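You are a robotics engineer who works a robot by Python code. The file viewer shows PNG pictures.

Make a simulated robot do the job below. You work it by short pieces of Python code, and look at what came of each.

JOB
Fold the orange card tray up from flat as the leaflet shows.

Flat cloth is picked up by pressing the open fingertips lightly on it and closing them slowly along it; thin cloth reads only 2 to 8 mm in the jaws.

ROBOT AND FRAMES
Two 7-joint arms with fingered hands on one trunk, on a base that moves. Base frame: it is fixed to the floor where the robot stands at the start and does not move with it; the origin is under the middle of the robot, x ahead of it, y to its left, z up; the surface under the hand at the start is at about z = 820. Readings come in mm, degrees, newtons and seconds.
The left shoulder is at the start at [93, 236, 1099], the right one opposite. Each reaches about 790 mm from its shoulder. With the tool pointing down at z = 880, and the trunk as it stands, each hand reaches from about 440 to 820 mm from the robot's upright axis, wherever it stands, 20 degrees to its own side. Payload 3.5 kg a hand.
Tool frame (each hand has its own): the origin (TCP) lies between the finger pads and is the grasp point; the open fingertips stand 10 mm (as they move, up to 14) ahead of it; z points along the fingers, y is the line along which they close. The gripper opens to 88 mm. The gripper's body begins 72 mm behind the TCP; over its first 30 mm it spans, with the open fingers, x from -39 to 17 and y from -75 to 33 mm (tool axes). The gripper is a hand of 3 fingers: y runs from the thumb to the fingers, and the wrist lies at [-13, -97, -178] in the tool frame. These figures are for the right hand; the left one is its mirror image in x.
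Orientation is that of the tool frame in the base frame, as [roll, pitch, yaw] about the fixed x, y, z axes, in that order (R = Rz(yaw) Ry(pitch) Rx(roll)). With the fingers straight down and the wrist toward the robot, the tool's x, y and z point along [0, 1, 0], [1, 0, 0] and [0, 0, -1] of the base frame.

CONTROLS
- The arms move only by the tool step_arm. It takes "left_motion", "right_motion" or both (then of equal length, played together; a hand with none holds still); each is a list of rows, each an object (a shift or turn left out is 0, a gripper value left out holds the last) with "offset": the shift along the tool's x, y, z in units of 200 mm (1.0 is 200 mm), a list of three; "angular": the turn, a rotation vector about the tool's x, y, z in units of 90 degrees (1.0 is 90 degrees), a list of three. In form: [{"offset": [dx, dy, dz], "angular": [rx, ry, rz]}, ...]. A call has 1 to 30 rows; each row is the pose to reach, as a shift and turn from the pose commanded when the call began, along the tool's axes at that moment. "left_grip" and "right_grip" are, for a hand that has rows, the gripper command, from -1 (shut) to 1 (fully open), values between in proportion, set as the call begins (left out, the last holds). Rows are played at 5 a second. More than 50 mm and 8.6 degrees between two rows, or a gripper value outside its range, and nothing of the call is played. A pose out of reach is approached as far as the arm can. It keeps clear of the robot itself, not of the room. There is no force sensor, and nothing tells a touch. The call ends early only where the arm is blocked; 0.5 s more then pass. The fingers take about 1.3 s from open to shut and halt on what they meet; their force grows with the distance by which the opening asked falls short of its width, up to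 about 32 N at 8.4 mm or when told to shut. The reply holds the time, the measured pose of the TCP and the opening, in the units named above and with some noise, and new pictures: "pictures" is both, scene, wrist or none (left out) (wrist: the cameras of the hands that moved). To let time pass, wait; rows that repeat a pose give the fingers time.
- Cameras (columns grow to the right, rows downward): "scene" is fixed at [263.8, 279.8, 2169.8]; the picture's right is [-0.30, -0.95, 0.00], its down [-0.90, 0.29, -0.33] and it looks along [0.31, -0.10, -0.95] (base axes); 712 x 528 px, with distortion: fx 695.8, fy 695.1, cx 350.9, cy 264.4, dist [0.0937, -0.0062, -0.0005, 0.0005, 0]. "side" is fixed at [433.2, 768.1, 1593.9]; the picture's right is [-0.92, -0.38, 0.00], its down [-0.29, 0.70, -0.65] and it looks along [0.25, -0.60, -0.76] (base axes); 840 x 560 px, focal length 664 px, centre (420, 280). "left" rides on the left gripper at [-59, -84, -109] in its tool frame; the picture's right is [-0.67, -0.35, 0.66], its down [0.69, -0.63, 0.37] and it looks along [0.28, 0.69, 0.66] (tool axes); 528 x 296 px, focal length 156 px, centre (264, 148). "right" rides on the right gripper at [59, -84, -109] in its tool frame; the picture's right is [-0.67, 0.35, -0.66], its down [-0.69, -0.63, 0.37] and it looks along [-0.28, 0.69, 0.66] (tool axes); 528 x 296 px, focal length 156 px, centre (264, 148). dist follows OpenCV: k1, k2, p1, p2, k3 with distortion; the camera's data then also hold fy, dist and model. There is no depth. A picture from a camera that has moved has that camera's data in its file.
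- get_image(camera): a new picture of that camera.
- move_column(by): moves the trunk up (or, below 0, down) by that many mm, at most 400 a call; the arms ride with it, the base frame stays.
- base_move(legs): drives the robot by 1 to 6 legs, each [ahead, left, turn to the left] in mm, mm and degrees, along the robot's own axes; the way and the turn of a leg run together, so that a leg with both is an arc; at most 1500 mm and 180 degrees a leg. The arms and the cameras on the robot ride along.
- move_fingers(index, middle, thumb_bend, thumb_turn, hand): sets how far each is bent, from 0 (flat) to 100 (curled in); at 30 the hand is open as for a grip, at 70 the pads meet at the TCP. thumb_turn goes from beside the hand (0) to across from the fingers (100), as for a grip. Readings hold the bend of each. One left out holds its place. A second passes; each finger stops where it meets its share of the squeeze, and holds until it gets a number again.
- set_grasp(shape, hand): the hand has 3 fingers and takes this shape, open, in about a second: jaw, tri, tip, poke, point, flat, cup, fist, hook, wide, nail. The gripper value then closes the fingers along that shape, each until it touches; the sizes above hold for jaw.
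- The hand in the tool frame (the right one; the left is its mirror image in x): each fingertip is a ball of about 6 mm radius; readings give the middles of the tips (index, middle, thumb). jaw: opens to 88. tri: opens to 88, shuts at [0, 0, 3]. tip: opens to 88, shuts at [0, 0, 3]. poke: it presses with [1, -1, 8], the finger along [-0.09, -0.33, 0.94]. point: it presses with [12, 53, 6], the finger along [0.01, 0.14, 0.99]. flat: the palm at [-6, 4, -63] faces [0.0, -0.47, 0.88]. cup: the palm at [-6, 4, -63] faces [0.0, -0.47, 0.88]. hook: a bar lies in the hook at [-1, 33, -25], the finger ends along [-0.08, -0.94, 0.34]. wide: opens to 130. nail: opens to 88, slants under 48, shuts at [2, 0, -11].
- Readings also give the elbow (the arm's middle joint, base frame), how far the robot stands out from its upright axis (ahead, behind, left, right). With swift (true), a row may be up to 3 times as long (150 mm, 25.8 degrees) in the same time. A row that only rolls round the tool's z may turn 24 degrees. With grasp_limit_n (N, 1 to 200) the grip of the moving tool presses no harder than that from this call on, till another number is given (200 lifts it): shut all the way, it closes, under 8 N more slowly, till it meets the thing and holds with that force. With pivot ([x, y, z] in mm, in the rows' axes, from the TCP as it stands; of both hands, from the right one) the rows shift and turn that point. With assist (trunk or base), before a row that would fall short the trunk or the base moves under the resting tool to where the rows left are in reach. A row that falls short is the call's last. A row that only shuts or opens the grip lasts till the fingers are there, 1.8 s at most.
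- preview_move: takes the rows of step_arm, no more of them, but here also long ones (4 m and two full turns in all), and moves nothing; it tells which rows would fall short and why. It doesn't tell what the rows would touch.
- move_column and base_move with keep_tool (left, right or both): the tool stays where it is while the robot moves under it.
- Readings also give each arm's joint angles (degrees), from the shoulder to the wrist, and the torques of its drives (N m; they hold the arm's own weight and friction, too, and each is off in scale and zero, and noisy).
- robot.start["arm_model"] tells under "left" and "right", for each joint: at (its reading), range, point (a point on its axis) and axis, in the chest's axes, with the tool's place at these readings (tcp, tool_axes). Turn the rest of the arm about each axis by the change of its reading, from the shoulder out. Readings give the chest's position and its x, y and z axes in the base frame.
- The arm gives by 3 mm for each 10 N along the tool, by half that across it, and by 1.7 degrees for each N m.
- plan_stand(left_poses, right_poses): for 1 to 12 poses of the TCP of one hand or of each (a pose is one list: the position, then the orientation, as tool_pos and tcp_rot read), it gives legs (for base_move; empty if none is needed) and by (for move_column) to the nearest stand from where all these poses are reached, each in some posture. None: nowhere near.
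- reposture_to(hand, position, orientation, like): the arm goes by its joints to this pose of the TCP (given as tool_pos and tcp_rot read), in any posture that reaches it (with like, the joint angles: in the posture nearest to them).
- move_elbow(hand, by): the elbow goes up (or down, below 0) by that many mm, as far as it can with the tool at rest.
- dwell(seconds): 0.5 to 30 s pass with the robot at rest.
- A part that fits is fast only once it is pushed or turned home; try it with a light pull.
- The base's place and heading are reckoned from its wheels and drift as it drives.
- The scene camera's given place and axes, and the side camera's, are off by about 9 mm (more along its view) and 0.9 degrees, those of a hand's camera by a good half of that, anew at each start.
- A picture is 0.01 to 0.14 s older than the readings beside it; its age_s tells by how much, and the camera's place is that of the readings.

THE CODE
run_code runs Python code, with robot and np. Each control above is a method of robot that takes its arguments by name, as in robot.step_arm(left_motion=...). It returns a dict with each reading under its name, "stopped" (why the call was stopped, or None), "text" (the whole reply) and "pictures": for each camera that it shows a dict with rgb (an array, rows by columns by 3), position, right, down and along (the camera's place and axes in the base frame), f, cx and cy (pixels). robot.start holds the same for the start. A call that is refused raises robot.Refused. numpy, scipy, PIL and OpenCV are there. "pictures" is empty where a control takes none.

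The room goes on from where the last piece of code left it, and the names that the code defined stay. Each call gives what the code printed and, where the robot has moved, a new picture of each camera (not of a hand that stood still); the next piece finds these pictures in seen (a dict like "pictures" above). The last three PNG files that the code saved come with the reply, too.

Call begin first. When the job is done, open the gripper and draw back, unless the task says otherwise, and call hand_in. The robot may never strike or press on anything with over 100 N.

Request:
begin()

```text
The code runs in /workdir/runs/start0.
time_s: 0.0
left_tool_pos: [440.1, 264.1, 1089.6]
left_tcp_rot: [180.0, 0.1, 90.0]
left_opening: 87.5
left_shape: jaw
left_bend: [30.0, 30.0, 30.0, 97.0]
left_fingertips: [[-5.4, 48.5, 1.9], [8.7, 49.6, 2.9], [0.3, -49.5, 1.1]]
left_joint angles: [78.0, 92.3, -28.8, 129.7, 122.8, -109.7, 95.2]
left_joint torques: [7.44, 5.08, 4.54, -1.99, -0.24, 0.01, 0.02]
left_elbow: [201.9, 508.9, 1168.8]
right_tool_pos: [460.8, -76.0, 1050.4]
right_tcp_rot: [-179.8, -0.1, 89.9]
right_opening: 87.5
right_shape: jaw
right_bend: [30.0, 30.0, 30.0, 97.0]
right_fingertips: [[5.1, 48.4, 2.5], [-9.0, 49.7, 3.3], [0.2, -49.6, 1.6]]
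right_joint angles: [135.8, 61.5, -96.6, 124.6, -121.5, 86.4, -111.4]
right_joint torques: [9.22, 2.88, 3.53, -2.77, -0.25, -0.17, 0.12]
right_elbow: [299.0, -362.9, 1296.3]
trunk travel left (down, up): [-175.0, 280.0]
robot x, y, heading: [-2.2, 1.6, 0.0]
stands out: [525.0, 230.0, 574.0, 429.0]
chest position: [35.4, 1.0, 1095.2]
chest axes: [[0.9781, -0.0002, -0.2081], [0.0, 1.0, -0.0008], [0.2081, 0.0008, 0.9781]]
at 0 s; pictures: scene, right, left, side
```

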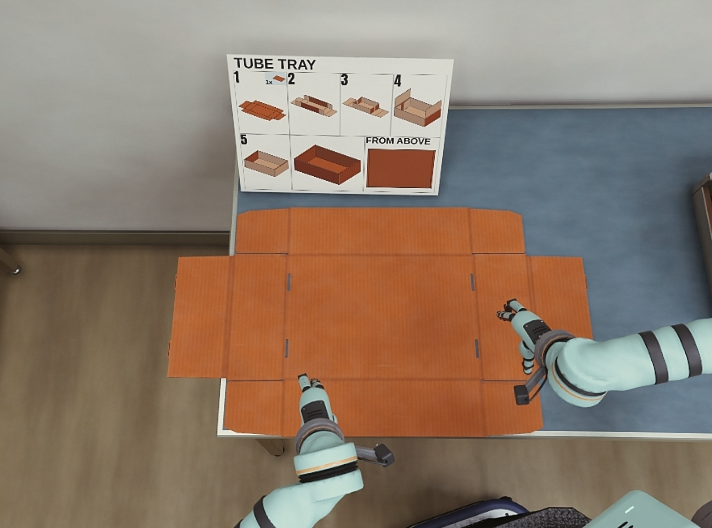

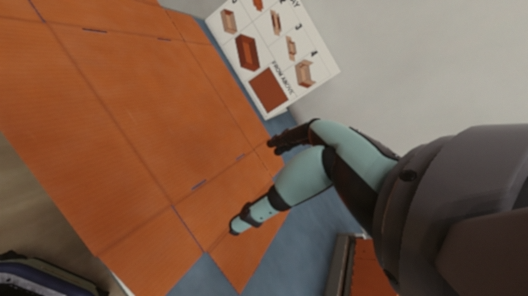

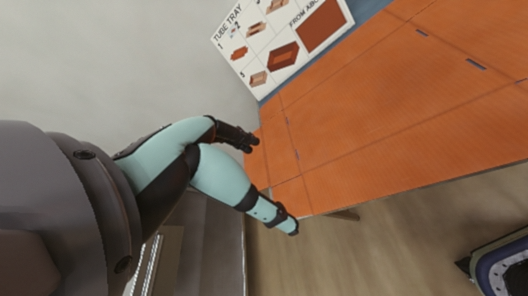

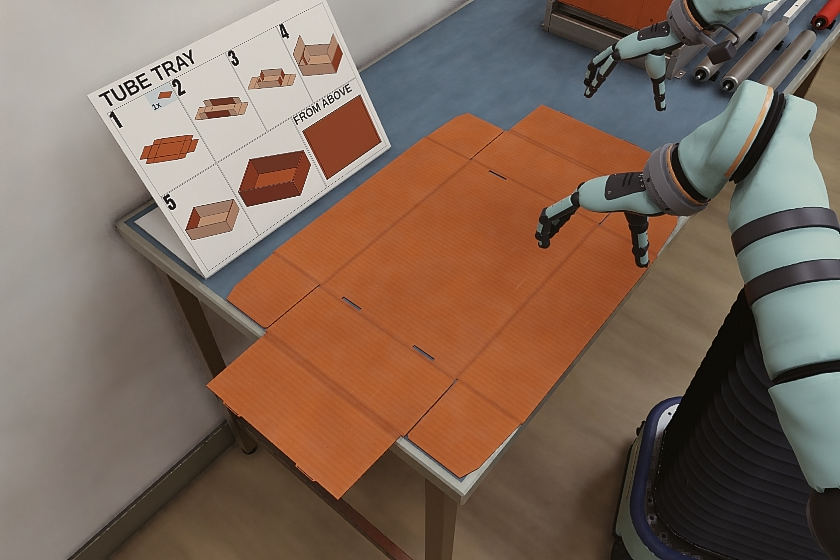

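```python
from PIL import Image
import cv2
print(robot.start.keys())
P=robot.start['pictures']
for k,v in P.items():
    print(k,{a:(b if a!='rgb' else b.shape) for a,b in v.items()})
print(robot.start['arm_model'])
def crop(pic,box,s,name):
    im=Image.fromarray(pic['rgb']).crop(box)
    im=im.resize((int(im.width*s),int(im.height*s)),Image.LANCZOS); im.save(name)
crop(P['scene'],(220,45,460,205),5,'a.png')
crop(P['side'],(80,0,400,290),4,'b.png')
```

```text
dict_keys(['stopped', 'text', 'time_s', 'left_tool_pos', 'left_tcp_rot', 'left_opening', 'left_shape', 'left_bend', 'left_fingertips', 'left_joint angles', 'left_joint torques', 'left_elbow', 'right_tool_pos', 'right_tcp_rot', 'right_opening', 'right_shape', 'right_bend', 'right_fingertips', 'right_joint angles', 'right_joint torques', 'right_elbow', 'trunk travel left (down, up)', 'robot x, y, heading', 'stands out', 'chest position', 'chest axes', 'pictures', 'arm_model'])
scene {'position': array([ 263.8,  279.8, 2169.8]), 'right': array([-0.3031, -0.953 ,  0.    ]), 'down': array([-0.9012,  0.2866, -0.3251]), 'along': array([ 0.3098, -0.0985, -0.9457]), 'f': 695.8, 'cx': 350.9, 'cy': 264.4, 'fy': 695.1, 'dist': array([ 0.0937, -0.0062, -0.0005,  0.0005,  0.    ]), 'model': 'radial', 'age_s': 0.02, 'rgb': (528, 712, 3)}
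right {'position': array([ 377.6,  -18. , 1158.6]), 'right': array([ 0.3489, -0.6714,  0.6538]), 'down': array([-0.6307, -0.6842, -0.366 ]), 'along': array([ 0.6931, -0.2847, -0.6622]), 'f': 156.2, 'cx': 264.0, 'cy': 148.0, 'age_s': 0.04, 'rgb': (296, 528, 3)}
left {'position': array([ 356.7,  205.8, 1197.8]), 'right': array([-0.35  , -0.6699, -0.6548]), 'down': array([-0.6298,  0.6856, -0.3648]), 'along': array([ 0.6933,  0.2846, -0.662 ]), 'f': 156.2, 'cx': 264.0, 'cy': 148.0, 'age_s': 0.044, 'rgb': (296, 528, 3)}
side {'position': array([ 433.2,  768.1, 1593.9]), 'right': array([-0.9248, -0.3806,  0.    ]), 'down': array([-0.2898,  0.7041, -0.6483]), 'along': array([ 0.2467, -0.5995, -0.7614]), 'f': 663.7, 'cx': 420.0, 'cy': 280.0, 'age_s': 0.033, 'rgb': (560, 840, 3)}
{'left': {'at': [78.04, 92.26, -28.78, 129.74, 122.78, -109.67, 95.24], 'range': [[-66.0, 170.0], [-23.0, 147.0], [-147.0, 147.0], [2.0, 144.0], [-164.0, 164.0], [-164.0, 164.0], [-172.0, 172.0]], 'point': [[36.2, 172.2, 0.8], [55.6, 234.9, 16.0], [78.3, 319.7, 37.3], [149.6, 507.6, 107.1], [196.8, 443.0, 160.0], [260.5, 275.0, 234.1], [302.1, 275.0, 198.1]], 'axis': [[0.0011, -0.9551, -0.2962], [0.2042, -0.2898, 0.9351], [-0.2512, -0.9387, -0.2361], [0.731, -0.0241, -0.682], [-0.3274, 0.8645, -0.3814], [-0.9423, 0.0782, -0.3254], [-0.7566, -0.0006, 0.6539]], 'slides': [False, False, False, False, False, False, False], 'tcp': [392.7, 262.4, 80.7], 'tool_axes': [[-0.001, 1.0, -0.0002], [0.9775, 0.001, 0.2107], [0.2107, 0.0, -0.9775]]}, 'right': {'at': [135.79, 61.52, -96.61, 124.62, -121.49, 86.44, -111.4], 'range': [[-66.0, 170.0], [-23.0, 147.0], [-147.0, 147.0], [2.0, 144.0], [-164.0, 164.0], [-164.0, 164.0], [-172.0, 172.0]], 'point': [[36.3, -173.9, 0.5], [50.1, -231.2, 33.2], [94.9, -277.8, 96.2],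 [215.9, -363.6, 248.8], [253.8, -275.5, 246.6], [289.5, -90.1, 200.2], [331.1, -90.0, 164.1]], 'axis': [[-0.0008, -0.9556, 0.2948], [0.719, -0.2054, -0.664], [0.4966, -0.5166, 0.6976], [-0.6582, 0.2998, 0.6906], [0.1836, 0.9535, -0.239], [-0.1496, 0.3188, -0.936], [0.756, 0.0016, -0.6546]], 'slides': [False, False, False, False, False, False, False], 'tcp': [421.5, -77.0, 46.6], 'tool_axes': [[0.0004, 1.0, 0.003], [0.9778, -0.001, 0.2098], [0.2098, 0.0028, -0.9778]]}}
at 0 s; pictures: a.png, b.png
```

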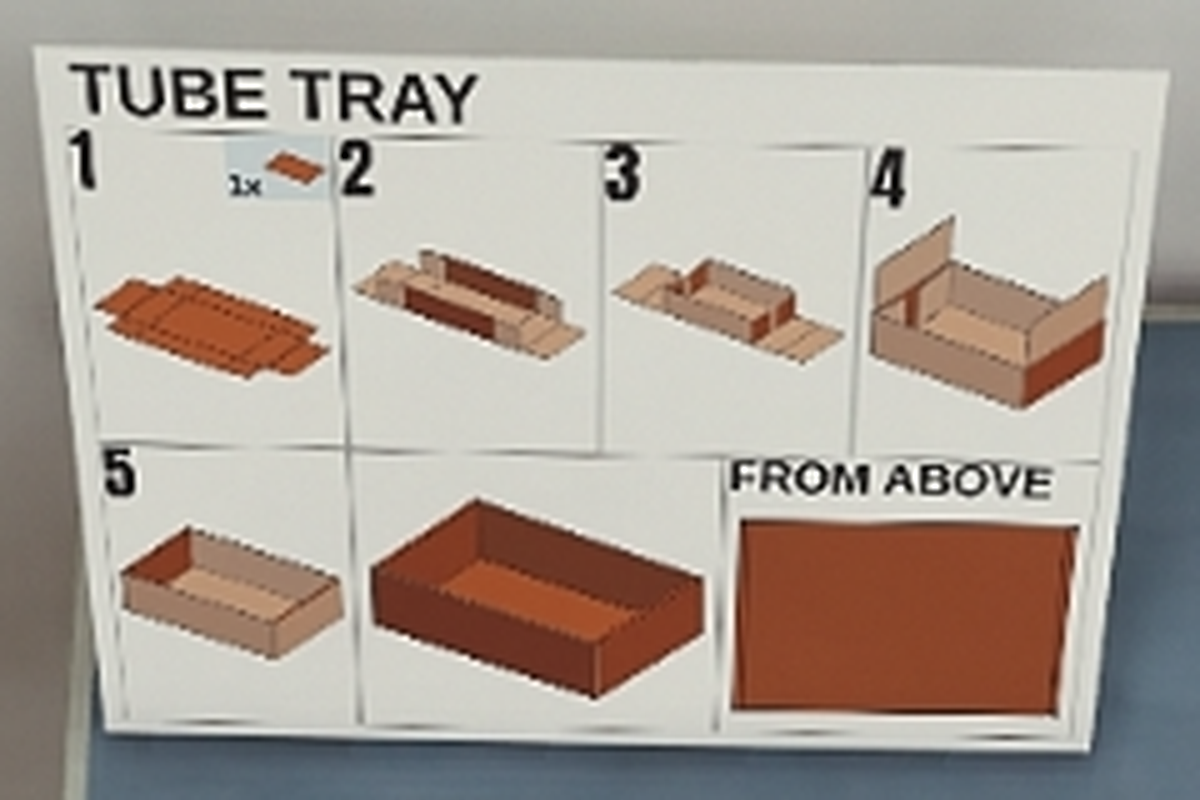

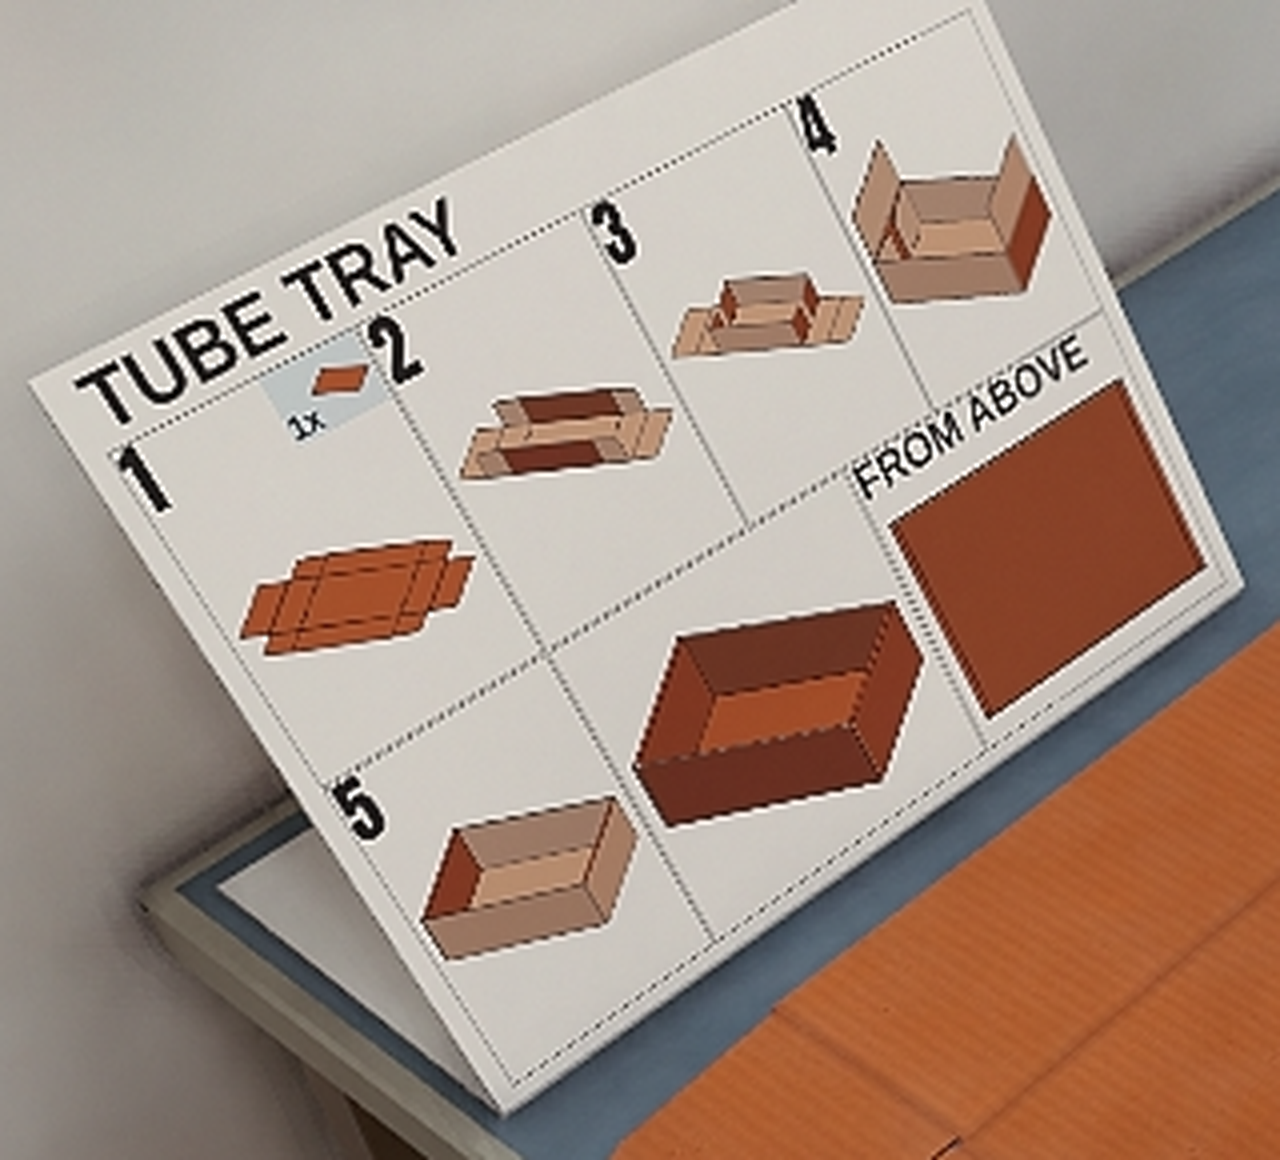

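```python
from scipy.spatial.transform import Rotation as Rot
def proj(pic,X):
    X=np.asarray(X,float); d=X-pic['position']
    x=d@pic['right']; y=d@pic['down']; z=d@pic['along']
    x=x/z;y=y/z
    if 'dist' in pic and pic['dist'] is not None:
        k1,k2,p1,p2,k3=pic['dist']; r2=x*x+y*y; s=1+k1*r2+k2*r2**2+k3*r2**3
        x,y=x*s+2*p1*x*y+p2*(r2+2*x*x), y*s+p1*(r2+2*y*y)+2*p2*x*y
    return np.stack([pic['f']*x+pic['cx'],pic.get('fy',pic['f'])*y+pic['cy']],-1)
def ray(pic,u,v):
    x=(u-pic['cx'])/pic['f'];y=(v-pic['cy'])/pic.get('fy',pic['f'])
    if 'dist' in pic and pic['dist'] is not None:
        K=np.array([[pic['f'],0,pic['cx']],[0,pic.get('fy',pic['f']),pic['cy']],[0,0,1]])
        x,y=cv2.undistortPoints(np.array([[[u,v]]],float),K,np.array(pic['dist'],float))[0,0]
    d=pic['along']+x*pic['right']+y*pic['down']
    return d/np.linalg.norm(d)
def onz(pic,u,v,z=822):
    d=ray(pic,u,v); return pic['position']+d*(z-pic['position'][2])/d[2]
def tri(*obs):
    A=np.zeros((3,3));b=np.zeros(3)
    for pic,u,v in obs:
        d=ray(pic,u,v);M=np.eye(3)-np.outer(d,d);A+=M;b+=M@pic['position']
    X=np.linalg.solve(A,b)
    return X,[np.round(proj(p,X)-[u,v],1) for p,u,v in obs]
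def rect(pic,name,z=822,xr=(250,950),yr=(-450,700),s=1.2):
    xs=np.arange(xr[1],xr[0],-1/s); ys=np.arange(yr[1],yr[0],-1/s)
    X,Y=np.meshgrid(xs,ys,indexing='ij')
    uv=proj(pic,np.stack([X,Y,np.full_like(X,z)],-1)).astype(np.float32)
    im=cv2.remap(pic['rgb'],uv[...,0],uv[...,1],cv2.INTER_CUBIC)
    for x in range(int(np.ceil(xr[0]/100))*100,xr[1],100):
        r=int((xr[1]-x)*s); cv2.line(im,(0,r),(15,r),(255,255,0),1); cv2.putText(im,str(x),(17,r+4),0,0.45,(255,255,0),1)
        for y in range(int(np.ceil(yr[0]/100))*100,yr[1],100):
            c=int((yr[1]-y)*s); cv2.drawMarker(im,(c,r),(255,255,0),cv2.MARKER_CROSS,7,1)
    for y in range(int(np.ceil(yr[0]/100))*100,yr[1],100):
        c=int((yr[1]-y)*s); cv2.putText(im,str(y),(c-12,14),0,0.45,(255,255,0),1)
    Image.fromarray(im).save(name)
rect(P['scene'],'a.png'); rect(P['side'],'b.png')
crop(P['side'],(190,240,540,520),4,'c.png')
```

```text
at 0 s; pictures: a.png, b.png, c.png
```

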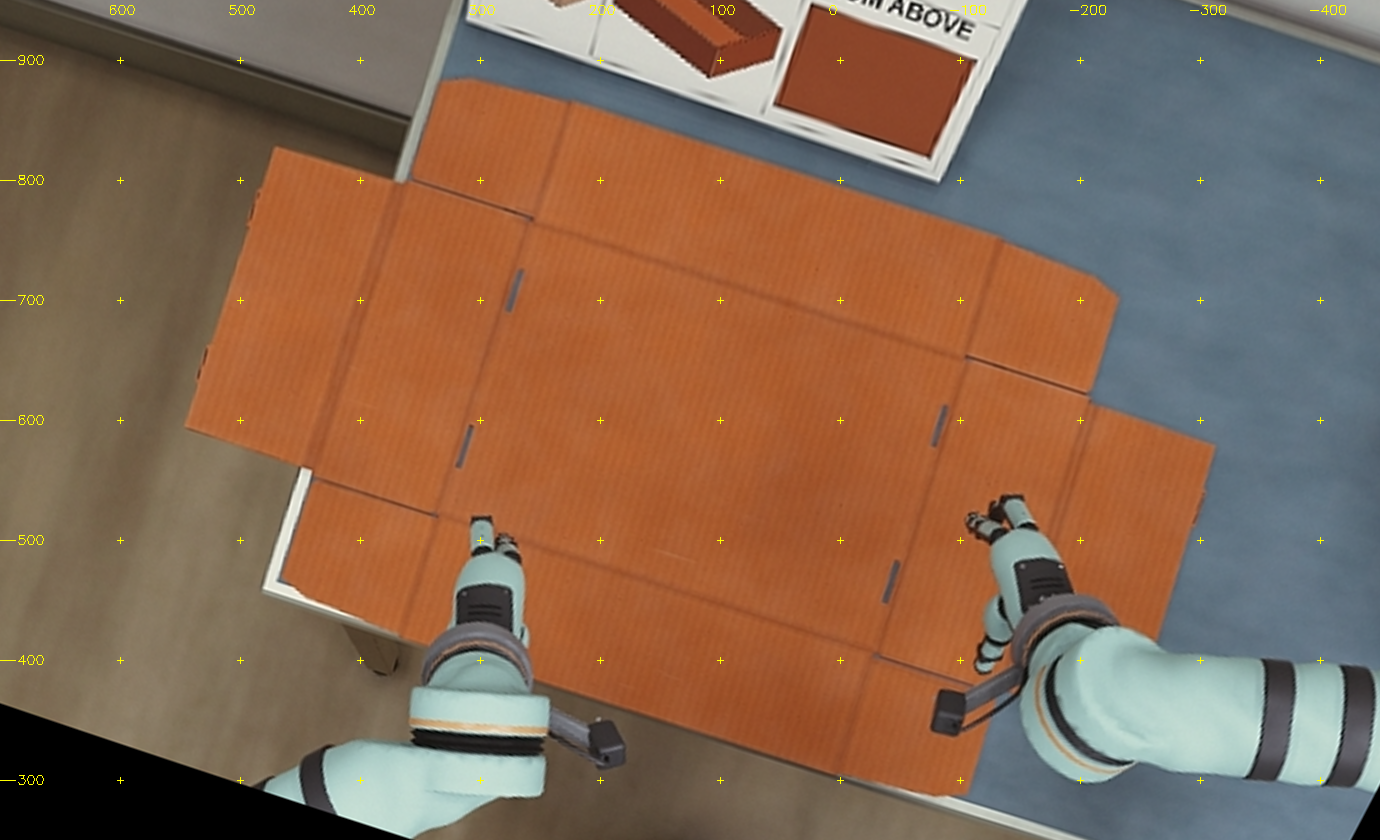

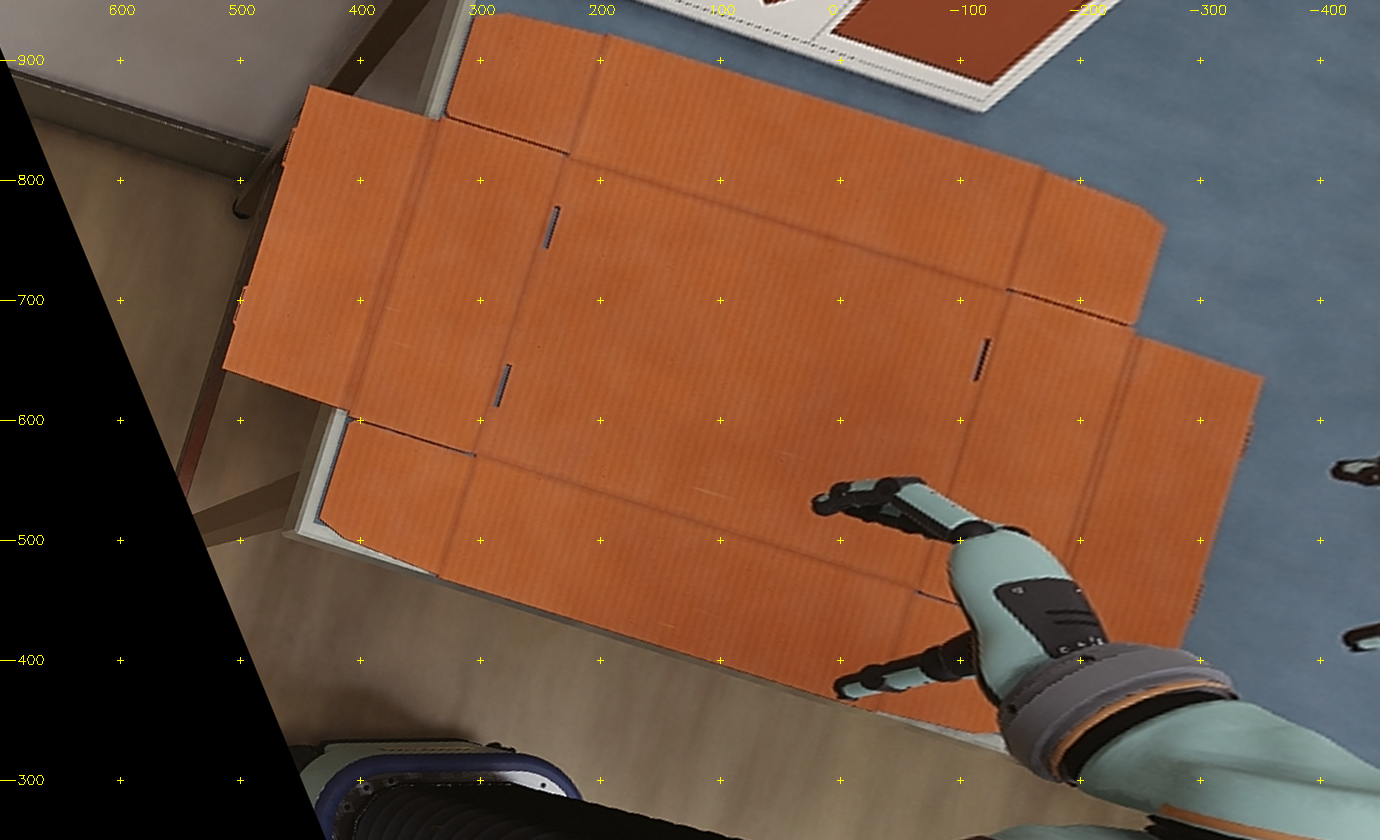

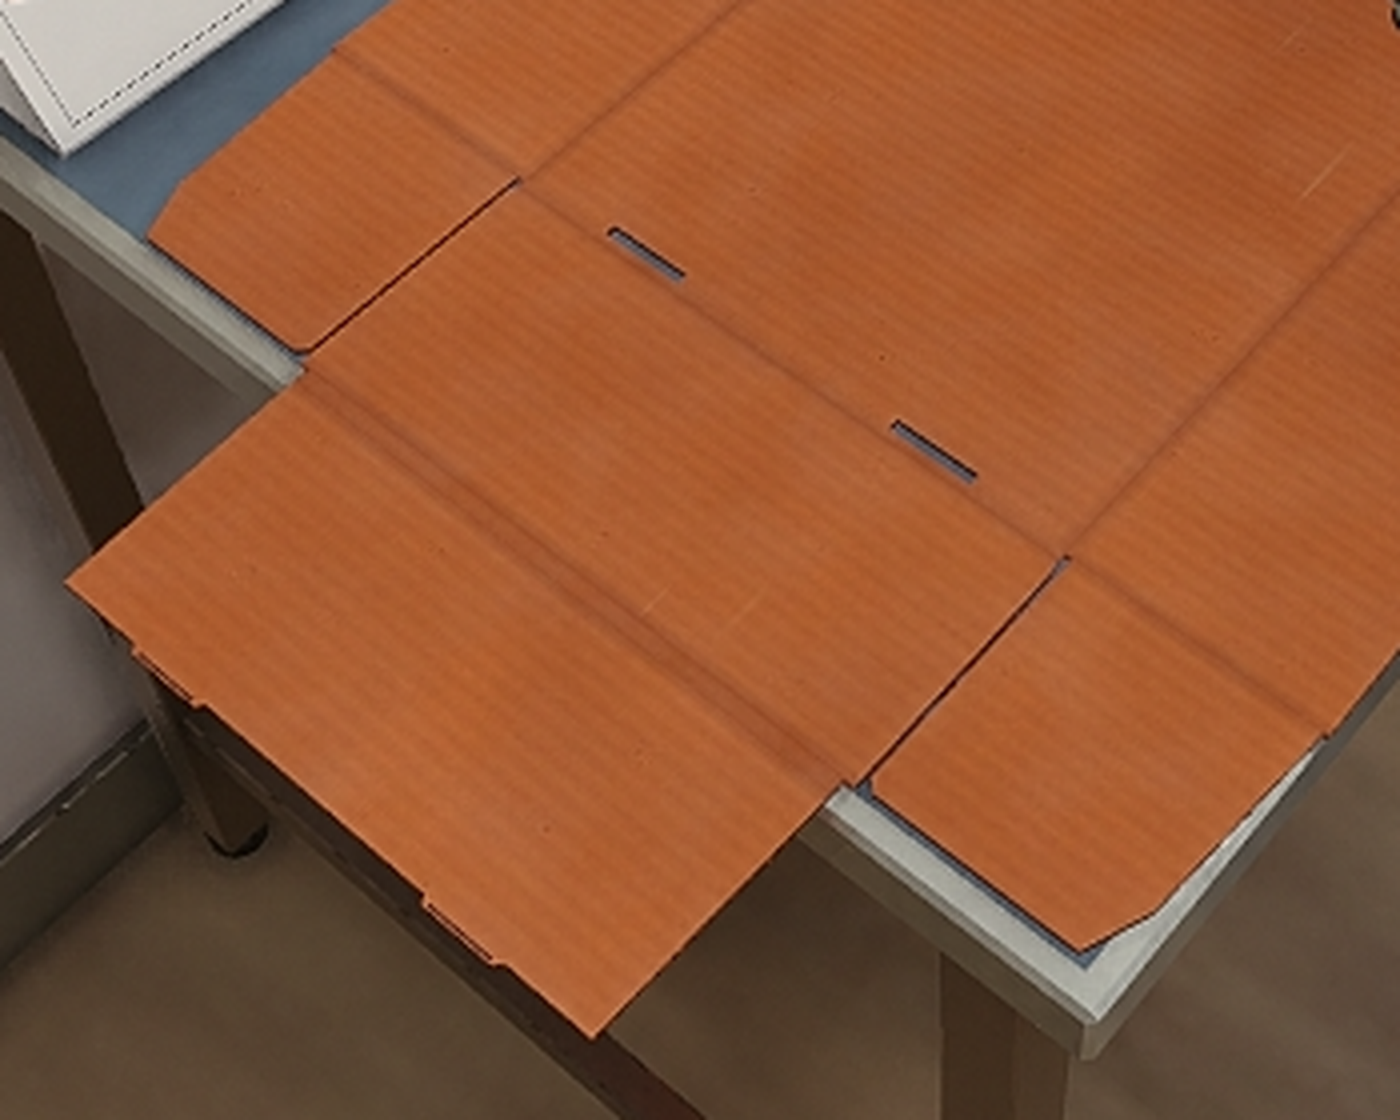

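```python
crop(P['scene'],(160,195,400,445),5,'a.png')
crop(P['scene'],(400,195,640,445),5,'b.png')
crop(P['side'],(400,0,760,290),4,'c.png')
print([m for m in dir(robot) if not m.startswith('_')])
```

```text
['Refused', 'start']
at 0 s; pictures: a.png, b.png, c.png
```

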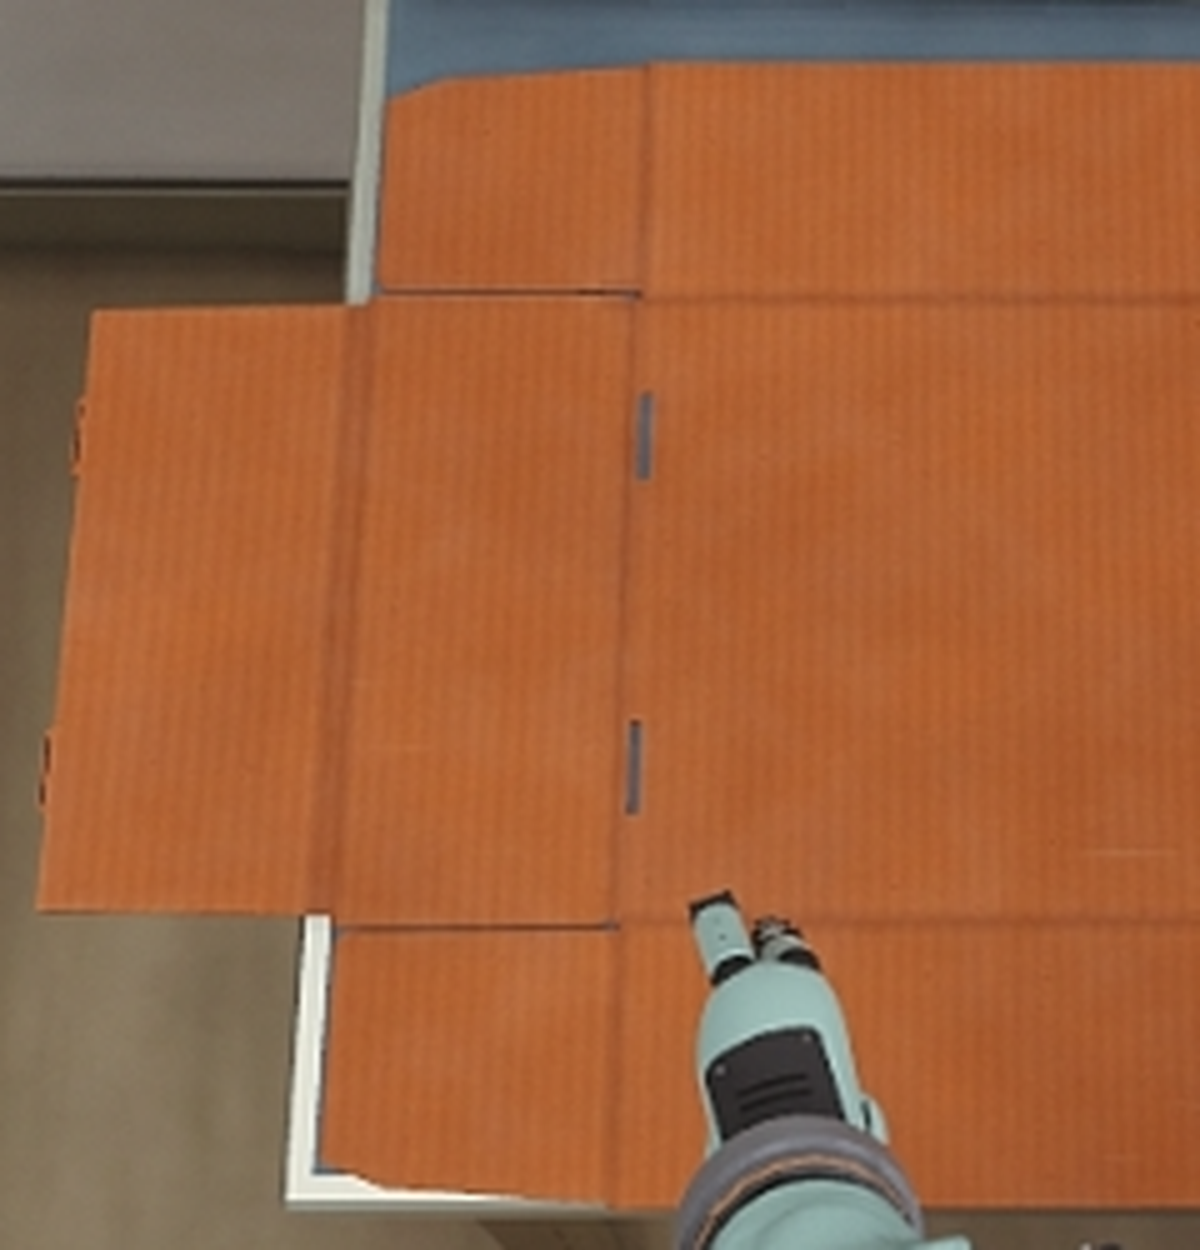

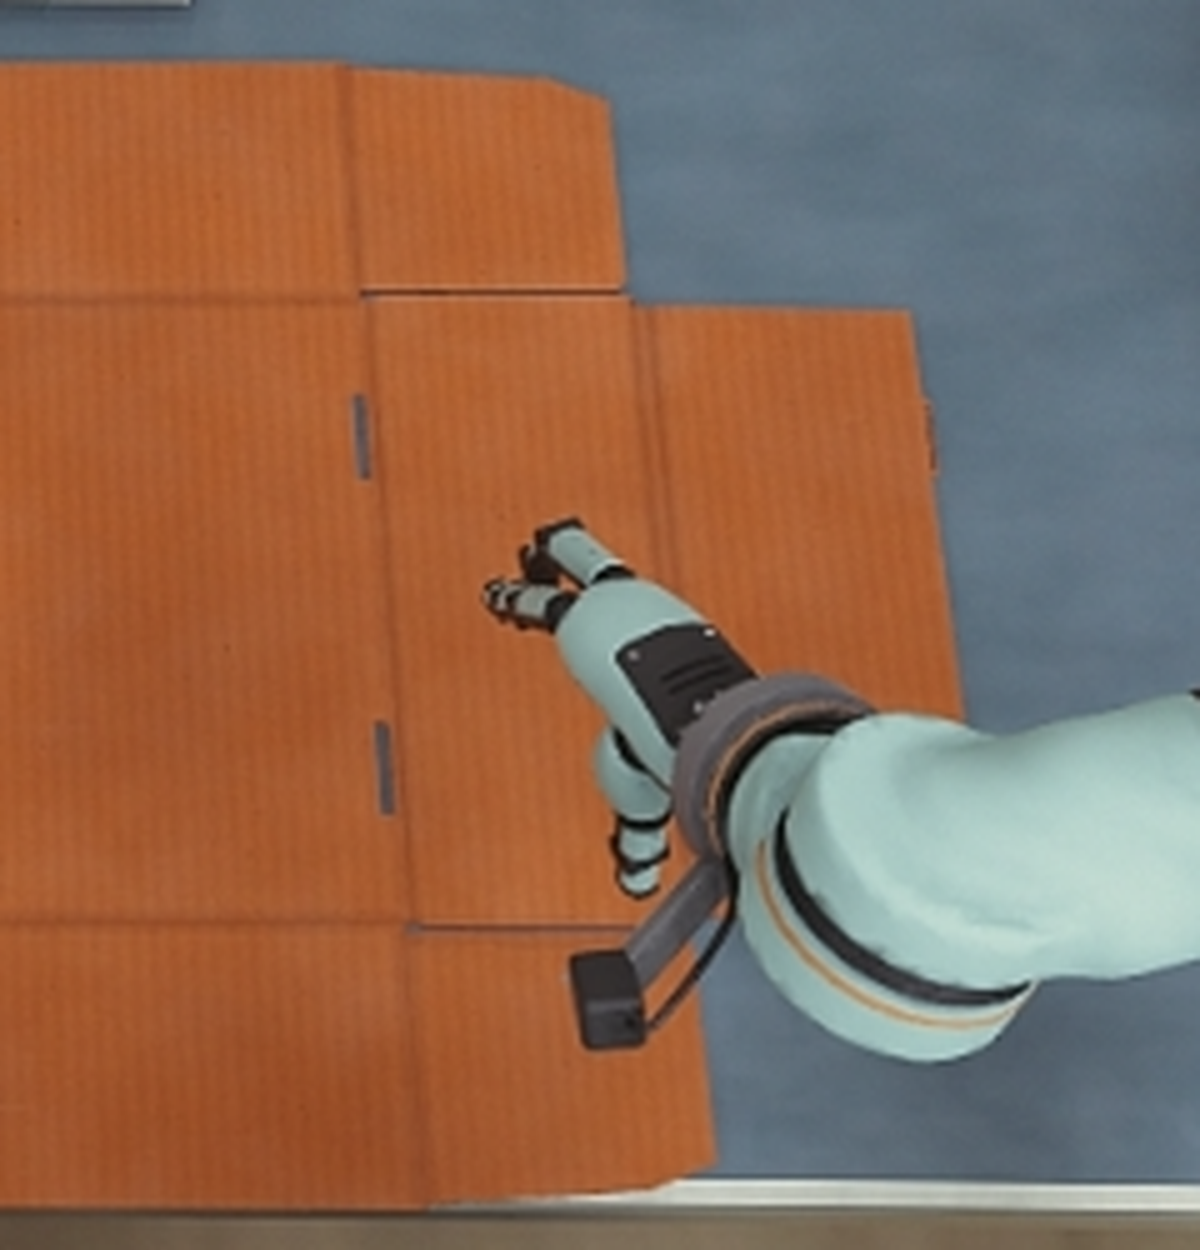

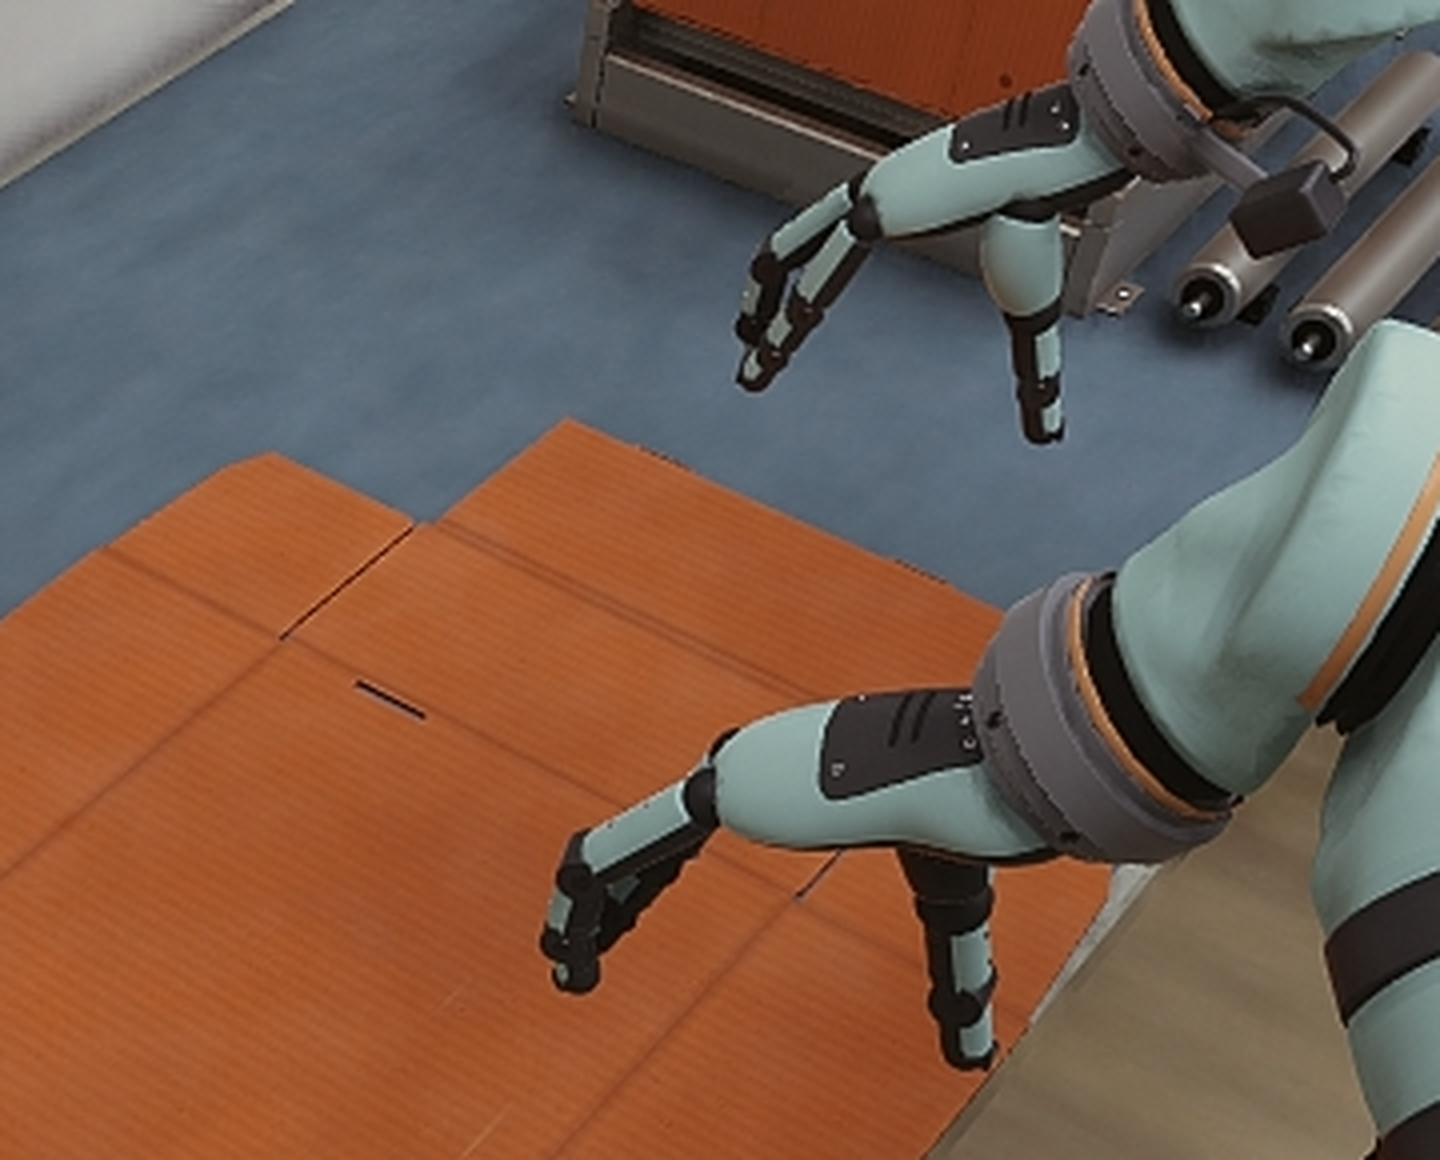

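```python
print(onz(P['side'],632,440,150),onz(P['side'],640,440,300))
r=robot.base_move(legs=[[0,0,-17.3],[0,275,0]])
print(r['text'])
```

```text
[246.65032011 -99.3728041  150.        ] [250.31301035 -15.72346269 300.        ]
time_s: 3.4
left_tool_pos: [581.6, 384.2, 1088.8]
left_tcp_rot: [-179.9, 0.2, 72.6]
left_opening: 87.5
left_shape: jaw
left_bend: [30.0, 30.0, 30.0, 97.0]
left_fingertips: [[-5.4, 48.5, 1.9], [8.7, 49.6, 2.9], [0.3, -49.5, 1.1]]
left_joint angles: [78.0, 92.3, -28.7, 129.6, 122.9, -109.7, 95.1]
left_joint torques: [7.69, 4.59, 4.64, -2.05, -0.24, 0.02, 0.02]
left_elbow: [426.1, 686.2, 1167.2]
right_tool_pos: [499.7, 53.4, 1050.9]
right_tcp_rot: [-179.9, 0.0, 72.6]
right_opening: 87.6
right_shape: jaw
right_bend: [30.0, 30.0, 30.0, 97.0]
right_fingertips: [[5.1, 48.4, 2.5], [-9.0, 49.7, 3.3], [0.2, -49.6, 1.6]]
right_joint angles: [135.8, 61.5, -96.6, 124.5, -121.4, 86.5, -111.5]
right_joint torques: [8.97, 2.87, 3.35, -2.65, -0.22, -0.25, 0.12]
right_elbow: [259.3, -173.6, 1295.0]
trunk travel left (down, up): [-175.0, 280.0]
robot x, y, heading: [80.7, 262.4, -17.2]
stands out: [525.0, 265.0, 575.0, 428.0]
chest position: [116.6, 252.3, 1095.2]
chest axes: [[0.9335, -0.292, -0.2081], [0.2982, 0.9545, -0.002], [0.1992, -0.0601, 0.9781]]
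at 3 s; pictures: scene, right, left, side
```

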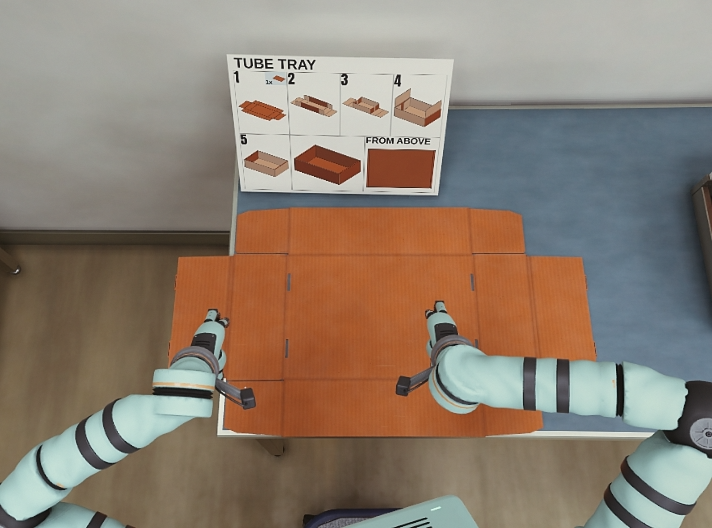

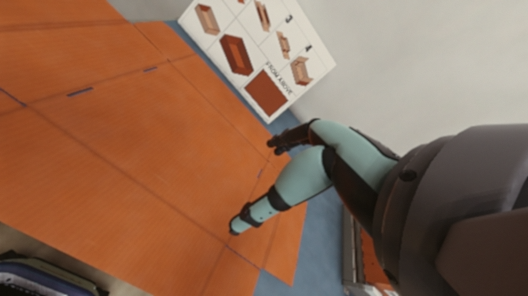

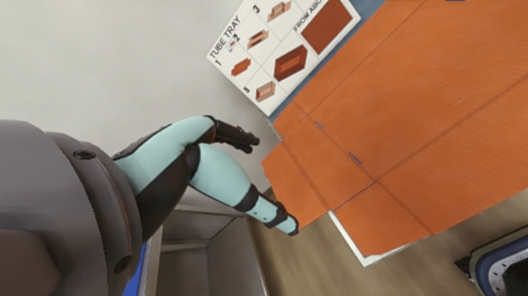

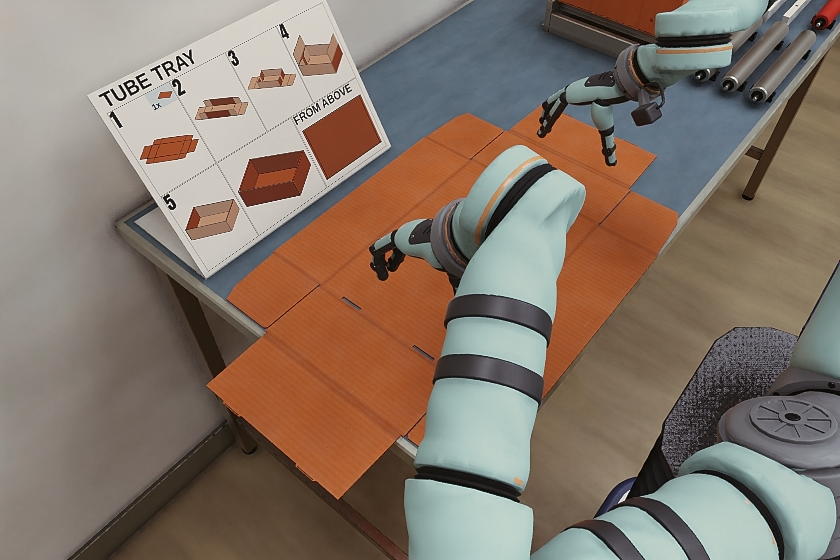

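```python
lib=r'''
import numpy as np, cv2, time
from PIL import Image
from scipy.spatial.transform import Rotation as Rot, Slerp
TH=np.radians(-17.4)
RW=np.array([[np.cos(TH),-np.sin(TH),0],[np.sin(TH),np.cos(TH),0],[0,0,1]]); OW=np.array([80.7,262.4,0])
def toW(p): return (np.asarray(p,float)-OW)@RW
def toB(p): return np.asarray(p,float)@RW.T+OW
def Rx(a): return Rot.from_euler('x',a,degrees=True).as_matrix()
def Ry(a): return Rot.from_euler('y',a,degrees=True).as_matrix()
def Rz(a): return Rot.from_euler('z',a,degrees=True).as_matrix()
RD=np.array([[0,1,0],[1,0,0],[0,0,-1.]])
def ori(yaw=0,pitch=0,roll=0):
    # yaw: heading of fingers side (tool y); pitch>0: tool z leans forward (wrist lower); roll about heading axis
    return Rz(yaw)@Rx(roll)@Ry(-pitch)@RD
S={'last':None,'cmd':{}}
def meas(h,r=None):
    r=r or S['last']
    return toW(r[h+'_tool_pos']), RW.T@Rot.from_euler('xyz',r[h+'_tcp_rot'],degrees=True).as_matrix()
def tips(h,r=None):
    r=r or S['last']; p,R=meas(h,r); return p+np.array(r[h+'_fingertips'])@R.T
def upd(r):
    if 'left_tool_pos' in r: S['last']=r
    if r.get('stopped'): print('STOPPED:',r['stopped'])
    return r
def sync(*hs):
    for h in hs or ('left','right'): S['cmd'][h]=meas(h)
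def ang(Ra,Rb): return np.degrees(Rot.from_matrix(Ra.T@Rb).magnitude())
def interp(a,b,n):
    rv=Rot.from_matrix(a[1].T@b[1]).as_rotvec()
    return [(a[0]+(np.asarray(b[0],float)-a[0])*k/n, a[1]@Rot.from_rotvec(rv*k/n).as_matrix()) for k in range(1,n+1)]
def dens(a,wps,mm=25,dg=6):
    out=[]
    for b in wps:
        b=(np.asarray(b[0],float),b[1])
        n=max(1,int(np.ceil(np.linalg.norm(b[0]-a[0])/mm-1e-6)),int(np.ceil(ang(a[1],b[1])/dg-1e-6)))
        out+=interp(a,b,n); a=b
    return out
def rows(a,poses):
    return [{'offset':[float(x) for x in a[1].T@(p-a[0])/200],'angular':[float(x) for x in Rot.from_matrix(a[1].T@R).as_rotvec()/(np.pi/2)]} for p,R in poses]
def play(left=None,right=None,**kw):
    T={h:list(t) for h,t in (('left',left),('right',right)) if t}
    n=max(len(t) for t in T.values())
    for t in T.values(): t+=[t[-1]]*(n-len(t))
    for i in range(0,n,30):
        a={h+'_motion':rows(S['cmd'][h],t[i:i+30]) for h,t in T.items()}
        r=upd(robot.step_arm(**a,**kw))
        if r['stopped']:
            print(r['text'][:300]); sync(*T.keys()); return False
        for h,t in T.items(): S['cmd'][h]=t[i:i+30][-1]
    return True
def go(left=None,right=None,mm=25,dg=6,**kw):
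    f=lambda h,w: None if w is None else dens(S['cmd'][h],w if isinstance(w,list) else [w],mm,dg)
    return play(f('left',left),f('right',right),**kw)
def prev(h,wps):
    r=robot.preview_move(**{h+'_motion':rows(S['cmd'][h],[(np.asarray(p,float),R) for p,R in wps])})
    return r['text']
def st(*hs):
    for h in hs or ('left','right'):
        p,R=meas(h); c=S['cmd'][h]; r=S['last']
        print(h,'p',p.round(1),'err',(p-c[0]).round(1),'aerr',np.degrees(Rot.from_matrix(R@c[1].T).as_rotvec()).round(1),'open',r[h+'_opening'],'bend',r[h+'_bend'])
        print('   tips',tips(h).round(1).tolist(),'q',r[h+'_joint angles'],'tq',r[h+'_joint torques'])
# kinematics
AM=robot.start['arm_model']
def fk_chest(h,q):
    m=AM[h]; R=np.eye(3); t=np.zeros(3); pts=[]; axs=[]
    for i in range(7):
        a=np.array(m['axis'][i]); a=a/np.linalg.norm(a); c=np.array(m['point'][i])
        pts.append(R@c+t); axs.append(R@a)
        Ri=Rot.from_rotvec(a*np.radians(q[i]-m['at'][i])).as_matrix()
        t=R@(c-Ri@c)+t; R=R@Ri
    return R@np.array(m['tcp'])+t, R@np.array(m['tool_axes']).T, np.array(pts), np.array(axs)
def chest(r=None):
    r=r or S['last']; return toW(r['chest position']), RW.T@np.array(r['chest axes']).T
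def fk(h,q,ch=None):
    c,C=ch or chest(); p,R,pts,axs=fk_chest(h,q); return c+C@p,C@R,c+pts@C.T,axs@C.T
def ik(h,p,R,q0,ch=None,it=60,marg=3):
    q=np.array(q0,float); rg=np.array(AM[h]['range']); mid=rg.mean(1); hw=(rg[:,1]-rg[:,0])/2
    for k in range(it):
        pp,RR,pts,axs=fk(h,q,ch)
        e=np.r_[(p-pp)/200,Rot.from_matrix(R@RR.T).as_rotvec()]
        if np.linalg.norm(e)<2e-3 and k>0: break
        J=np.r_[np.cross(axs,pp-pts).T/200,axs.T]
        x=(q-mid)/hw; w=1/(1+20*x**8)
        Jw=J*w; dq=w*(J.T@np.linalg.solve(Jw@J.T+0.003*np.eye(6),e))
        dq=np.degrees(dq); dq*=min(1,15/np.abs(dq).max()); q=np.clip(q+dq,rg[:,0]+marg,rg[:,1]-marg)
    return q,np.linalg.norm(e)*200,pts
'''
open('lib.py','w').write(lib); exec(lib)
upd(r); sync(); st()
for h in('left','right'):
    p,R,pts,_=fk(h,r[h+'_joint angles']); print(h,p.round(1),ang(R,meas(h)[1]),pts.round(0).tolist())
    print(((pts-p)@R).round(0)[4:])
print(chest())
CAL=[(r,dict(seen))]
print(seen.keys(), type(seen['left']))
```

```text
left p [ 441.6  266.  1088.8] err [0. 0. 0.] aerr [0. 0. 0.] open 87.5 bend [30.0, 30.0, 30.0, 97.0]
   tips [[490.1, 260.6, 1086.8], [491.2, 274.7, 1085.8], [392.1, 266.3, 1087.8]] q [78.0, 92.3, -28.7, 129.6, 122.9, -109.7, 95.1] tq [7.69, 4.59, 4.64, -2.05, -0.24, 0.02, 0.02]
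right p [ 462.3  -74.1 1050.9] err [0. 0. 0.] aerr [0. 0. 0.] open 87.6 bend [30.0, 30.0, 30.0, 97.0]
   tips [[510.7, -69.0, 1048.3], [512.0, -83.1, 1047.5], [412.7, -73.9, 1049.4]] q [135.8, 61.5, -96.6, 124.5, -121.4, 86.5, -111.5] tq [8.97, 2.87, 3.35, -2.65, -0.22, -0.25, 0.12]
left [ 438.1  264.4 1092.3] 0.23684453679790873 [[73.0, 173.0, 1088.0], [95.0, 236.0, 1099.0], [121.0, 321.0, 1115.0], [205.0, 509.0, 1168.0], [263.0, 445.0, 1210.0], [341.0, 277.0, 1270.0], [374.0, 277.0, 1226.0]]
[[ 181. -175. -118.]
 [  13.  -97. -178.]
 [  13.  -64. -134.]]
right [ 459.6  -75.7 1053.5] 0.16386982371144093 [[73.0, -173.0, 1088.0], [93.0, -230.0, 1118.0], [150.0, -276.0, 1170.0], [301.0, -362.0, 1294.0], [337.0, -274.0, 1284.0], [363.0, -88.0, 1231.0], [396.0, -88.0, 1187.0]]
[[-198. -122. -231.]
 [ -13.  -97. -178.]
 [ -13.  -64. -134.]]
(array([  37.2775398 ,    1.09773712, 1095.2       ]), array([[ 9.78103258e-01, -8.79970245e-04,  2.08057025e-01],
       [ 5.16403644e-04,  9.99996358e-01,  2.21908207e-03],
       [-2.08100000e-01, -2.00000000e-03,  9.78100000e-01]]))
dict_keys(['scene', 'right', 'left', 'side']) <class 'dict'>
at 3 s; pictures: none, as the robot has not moved
```

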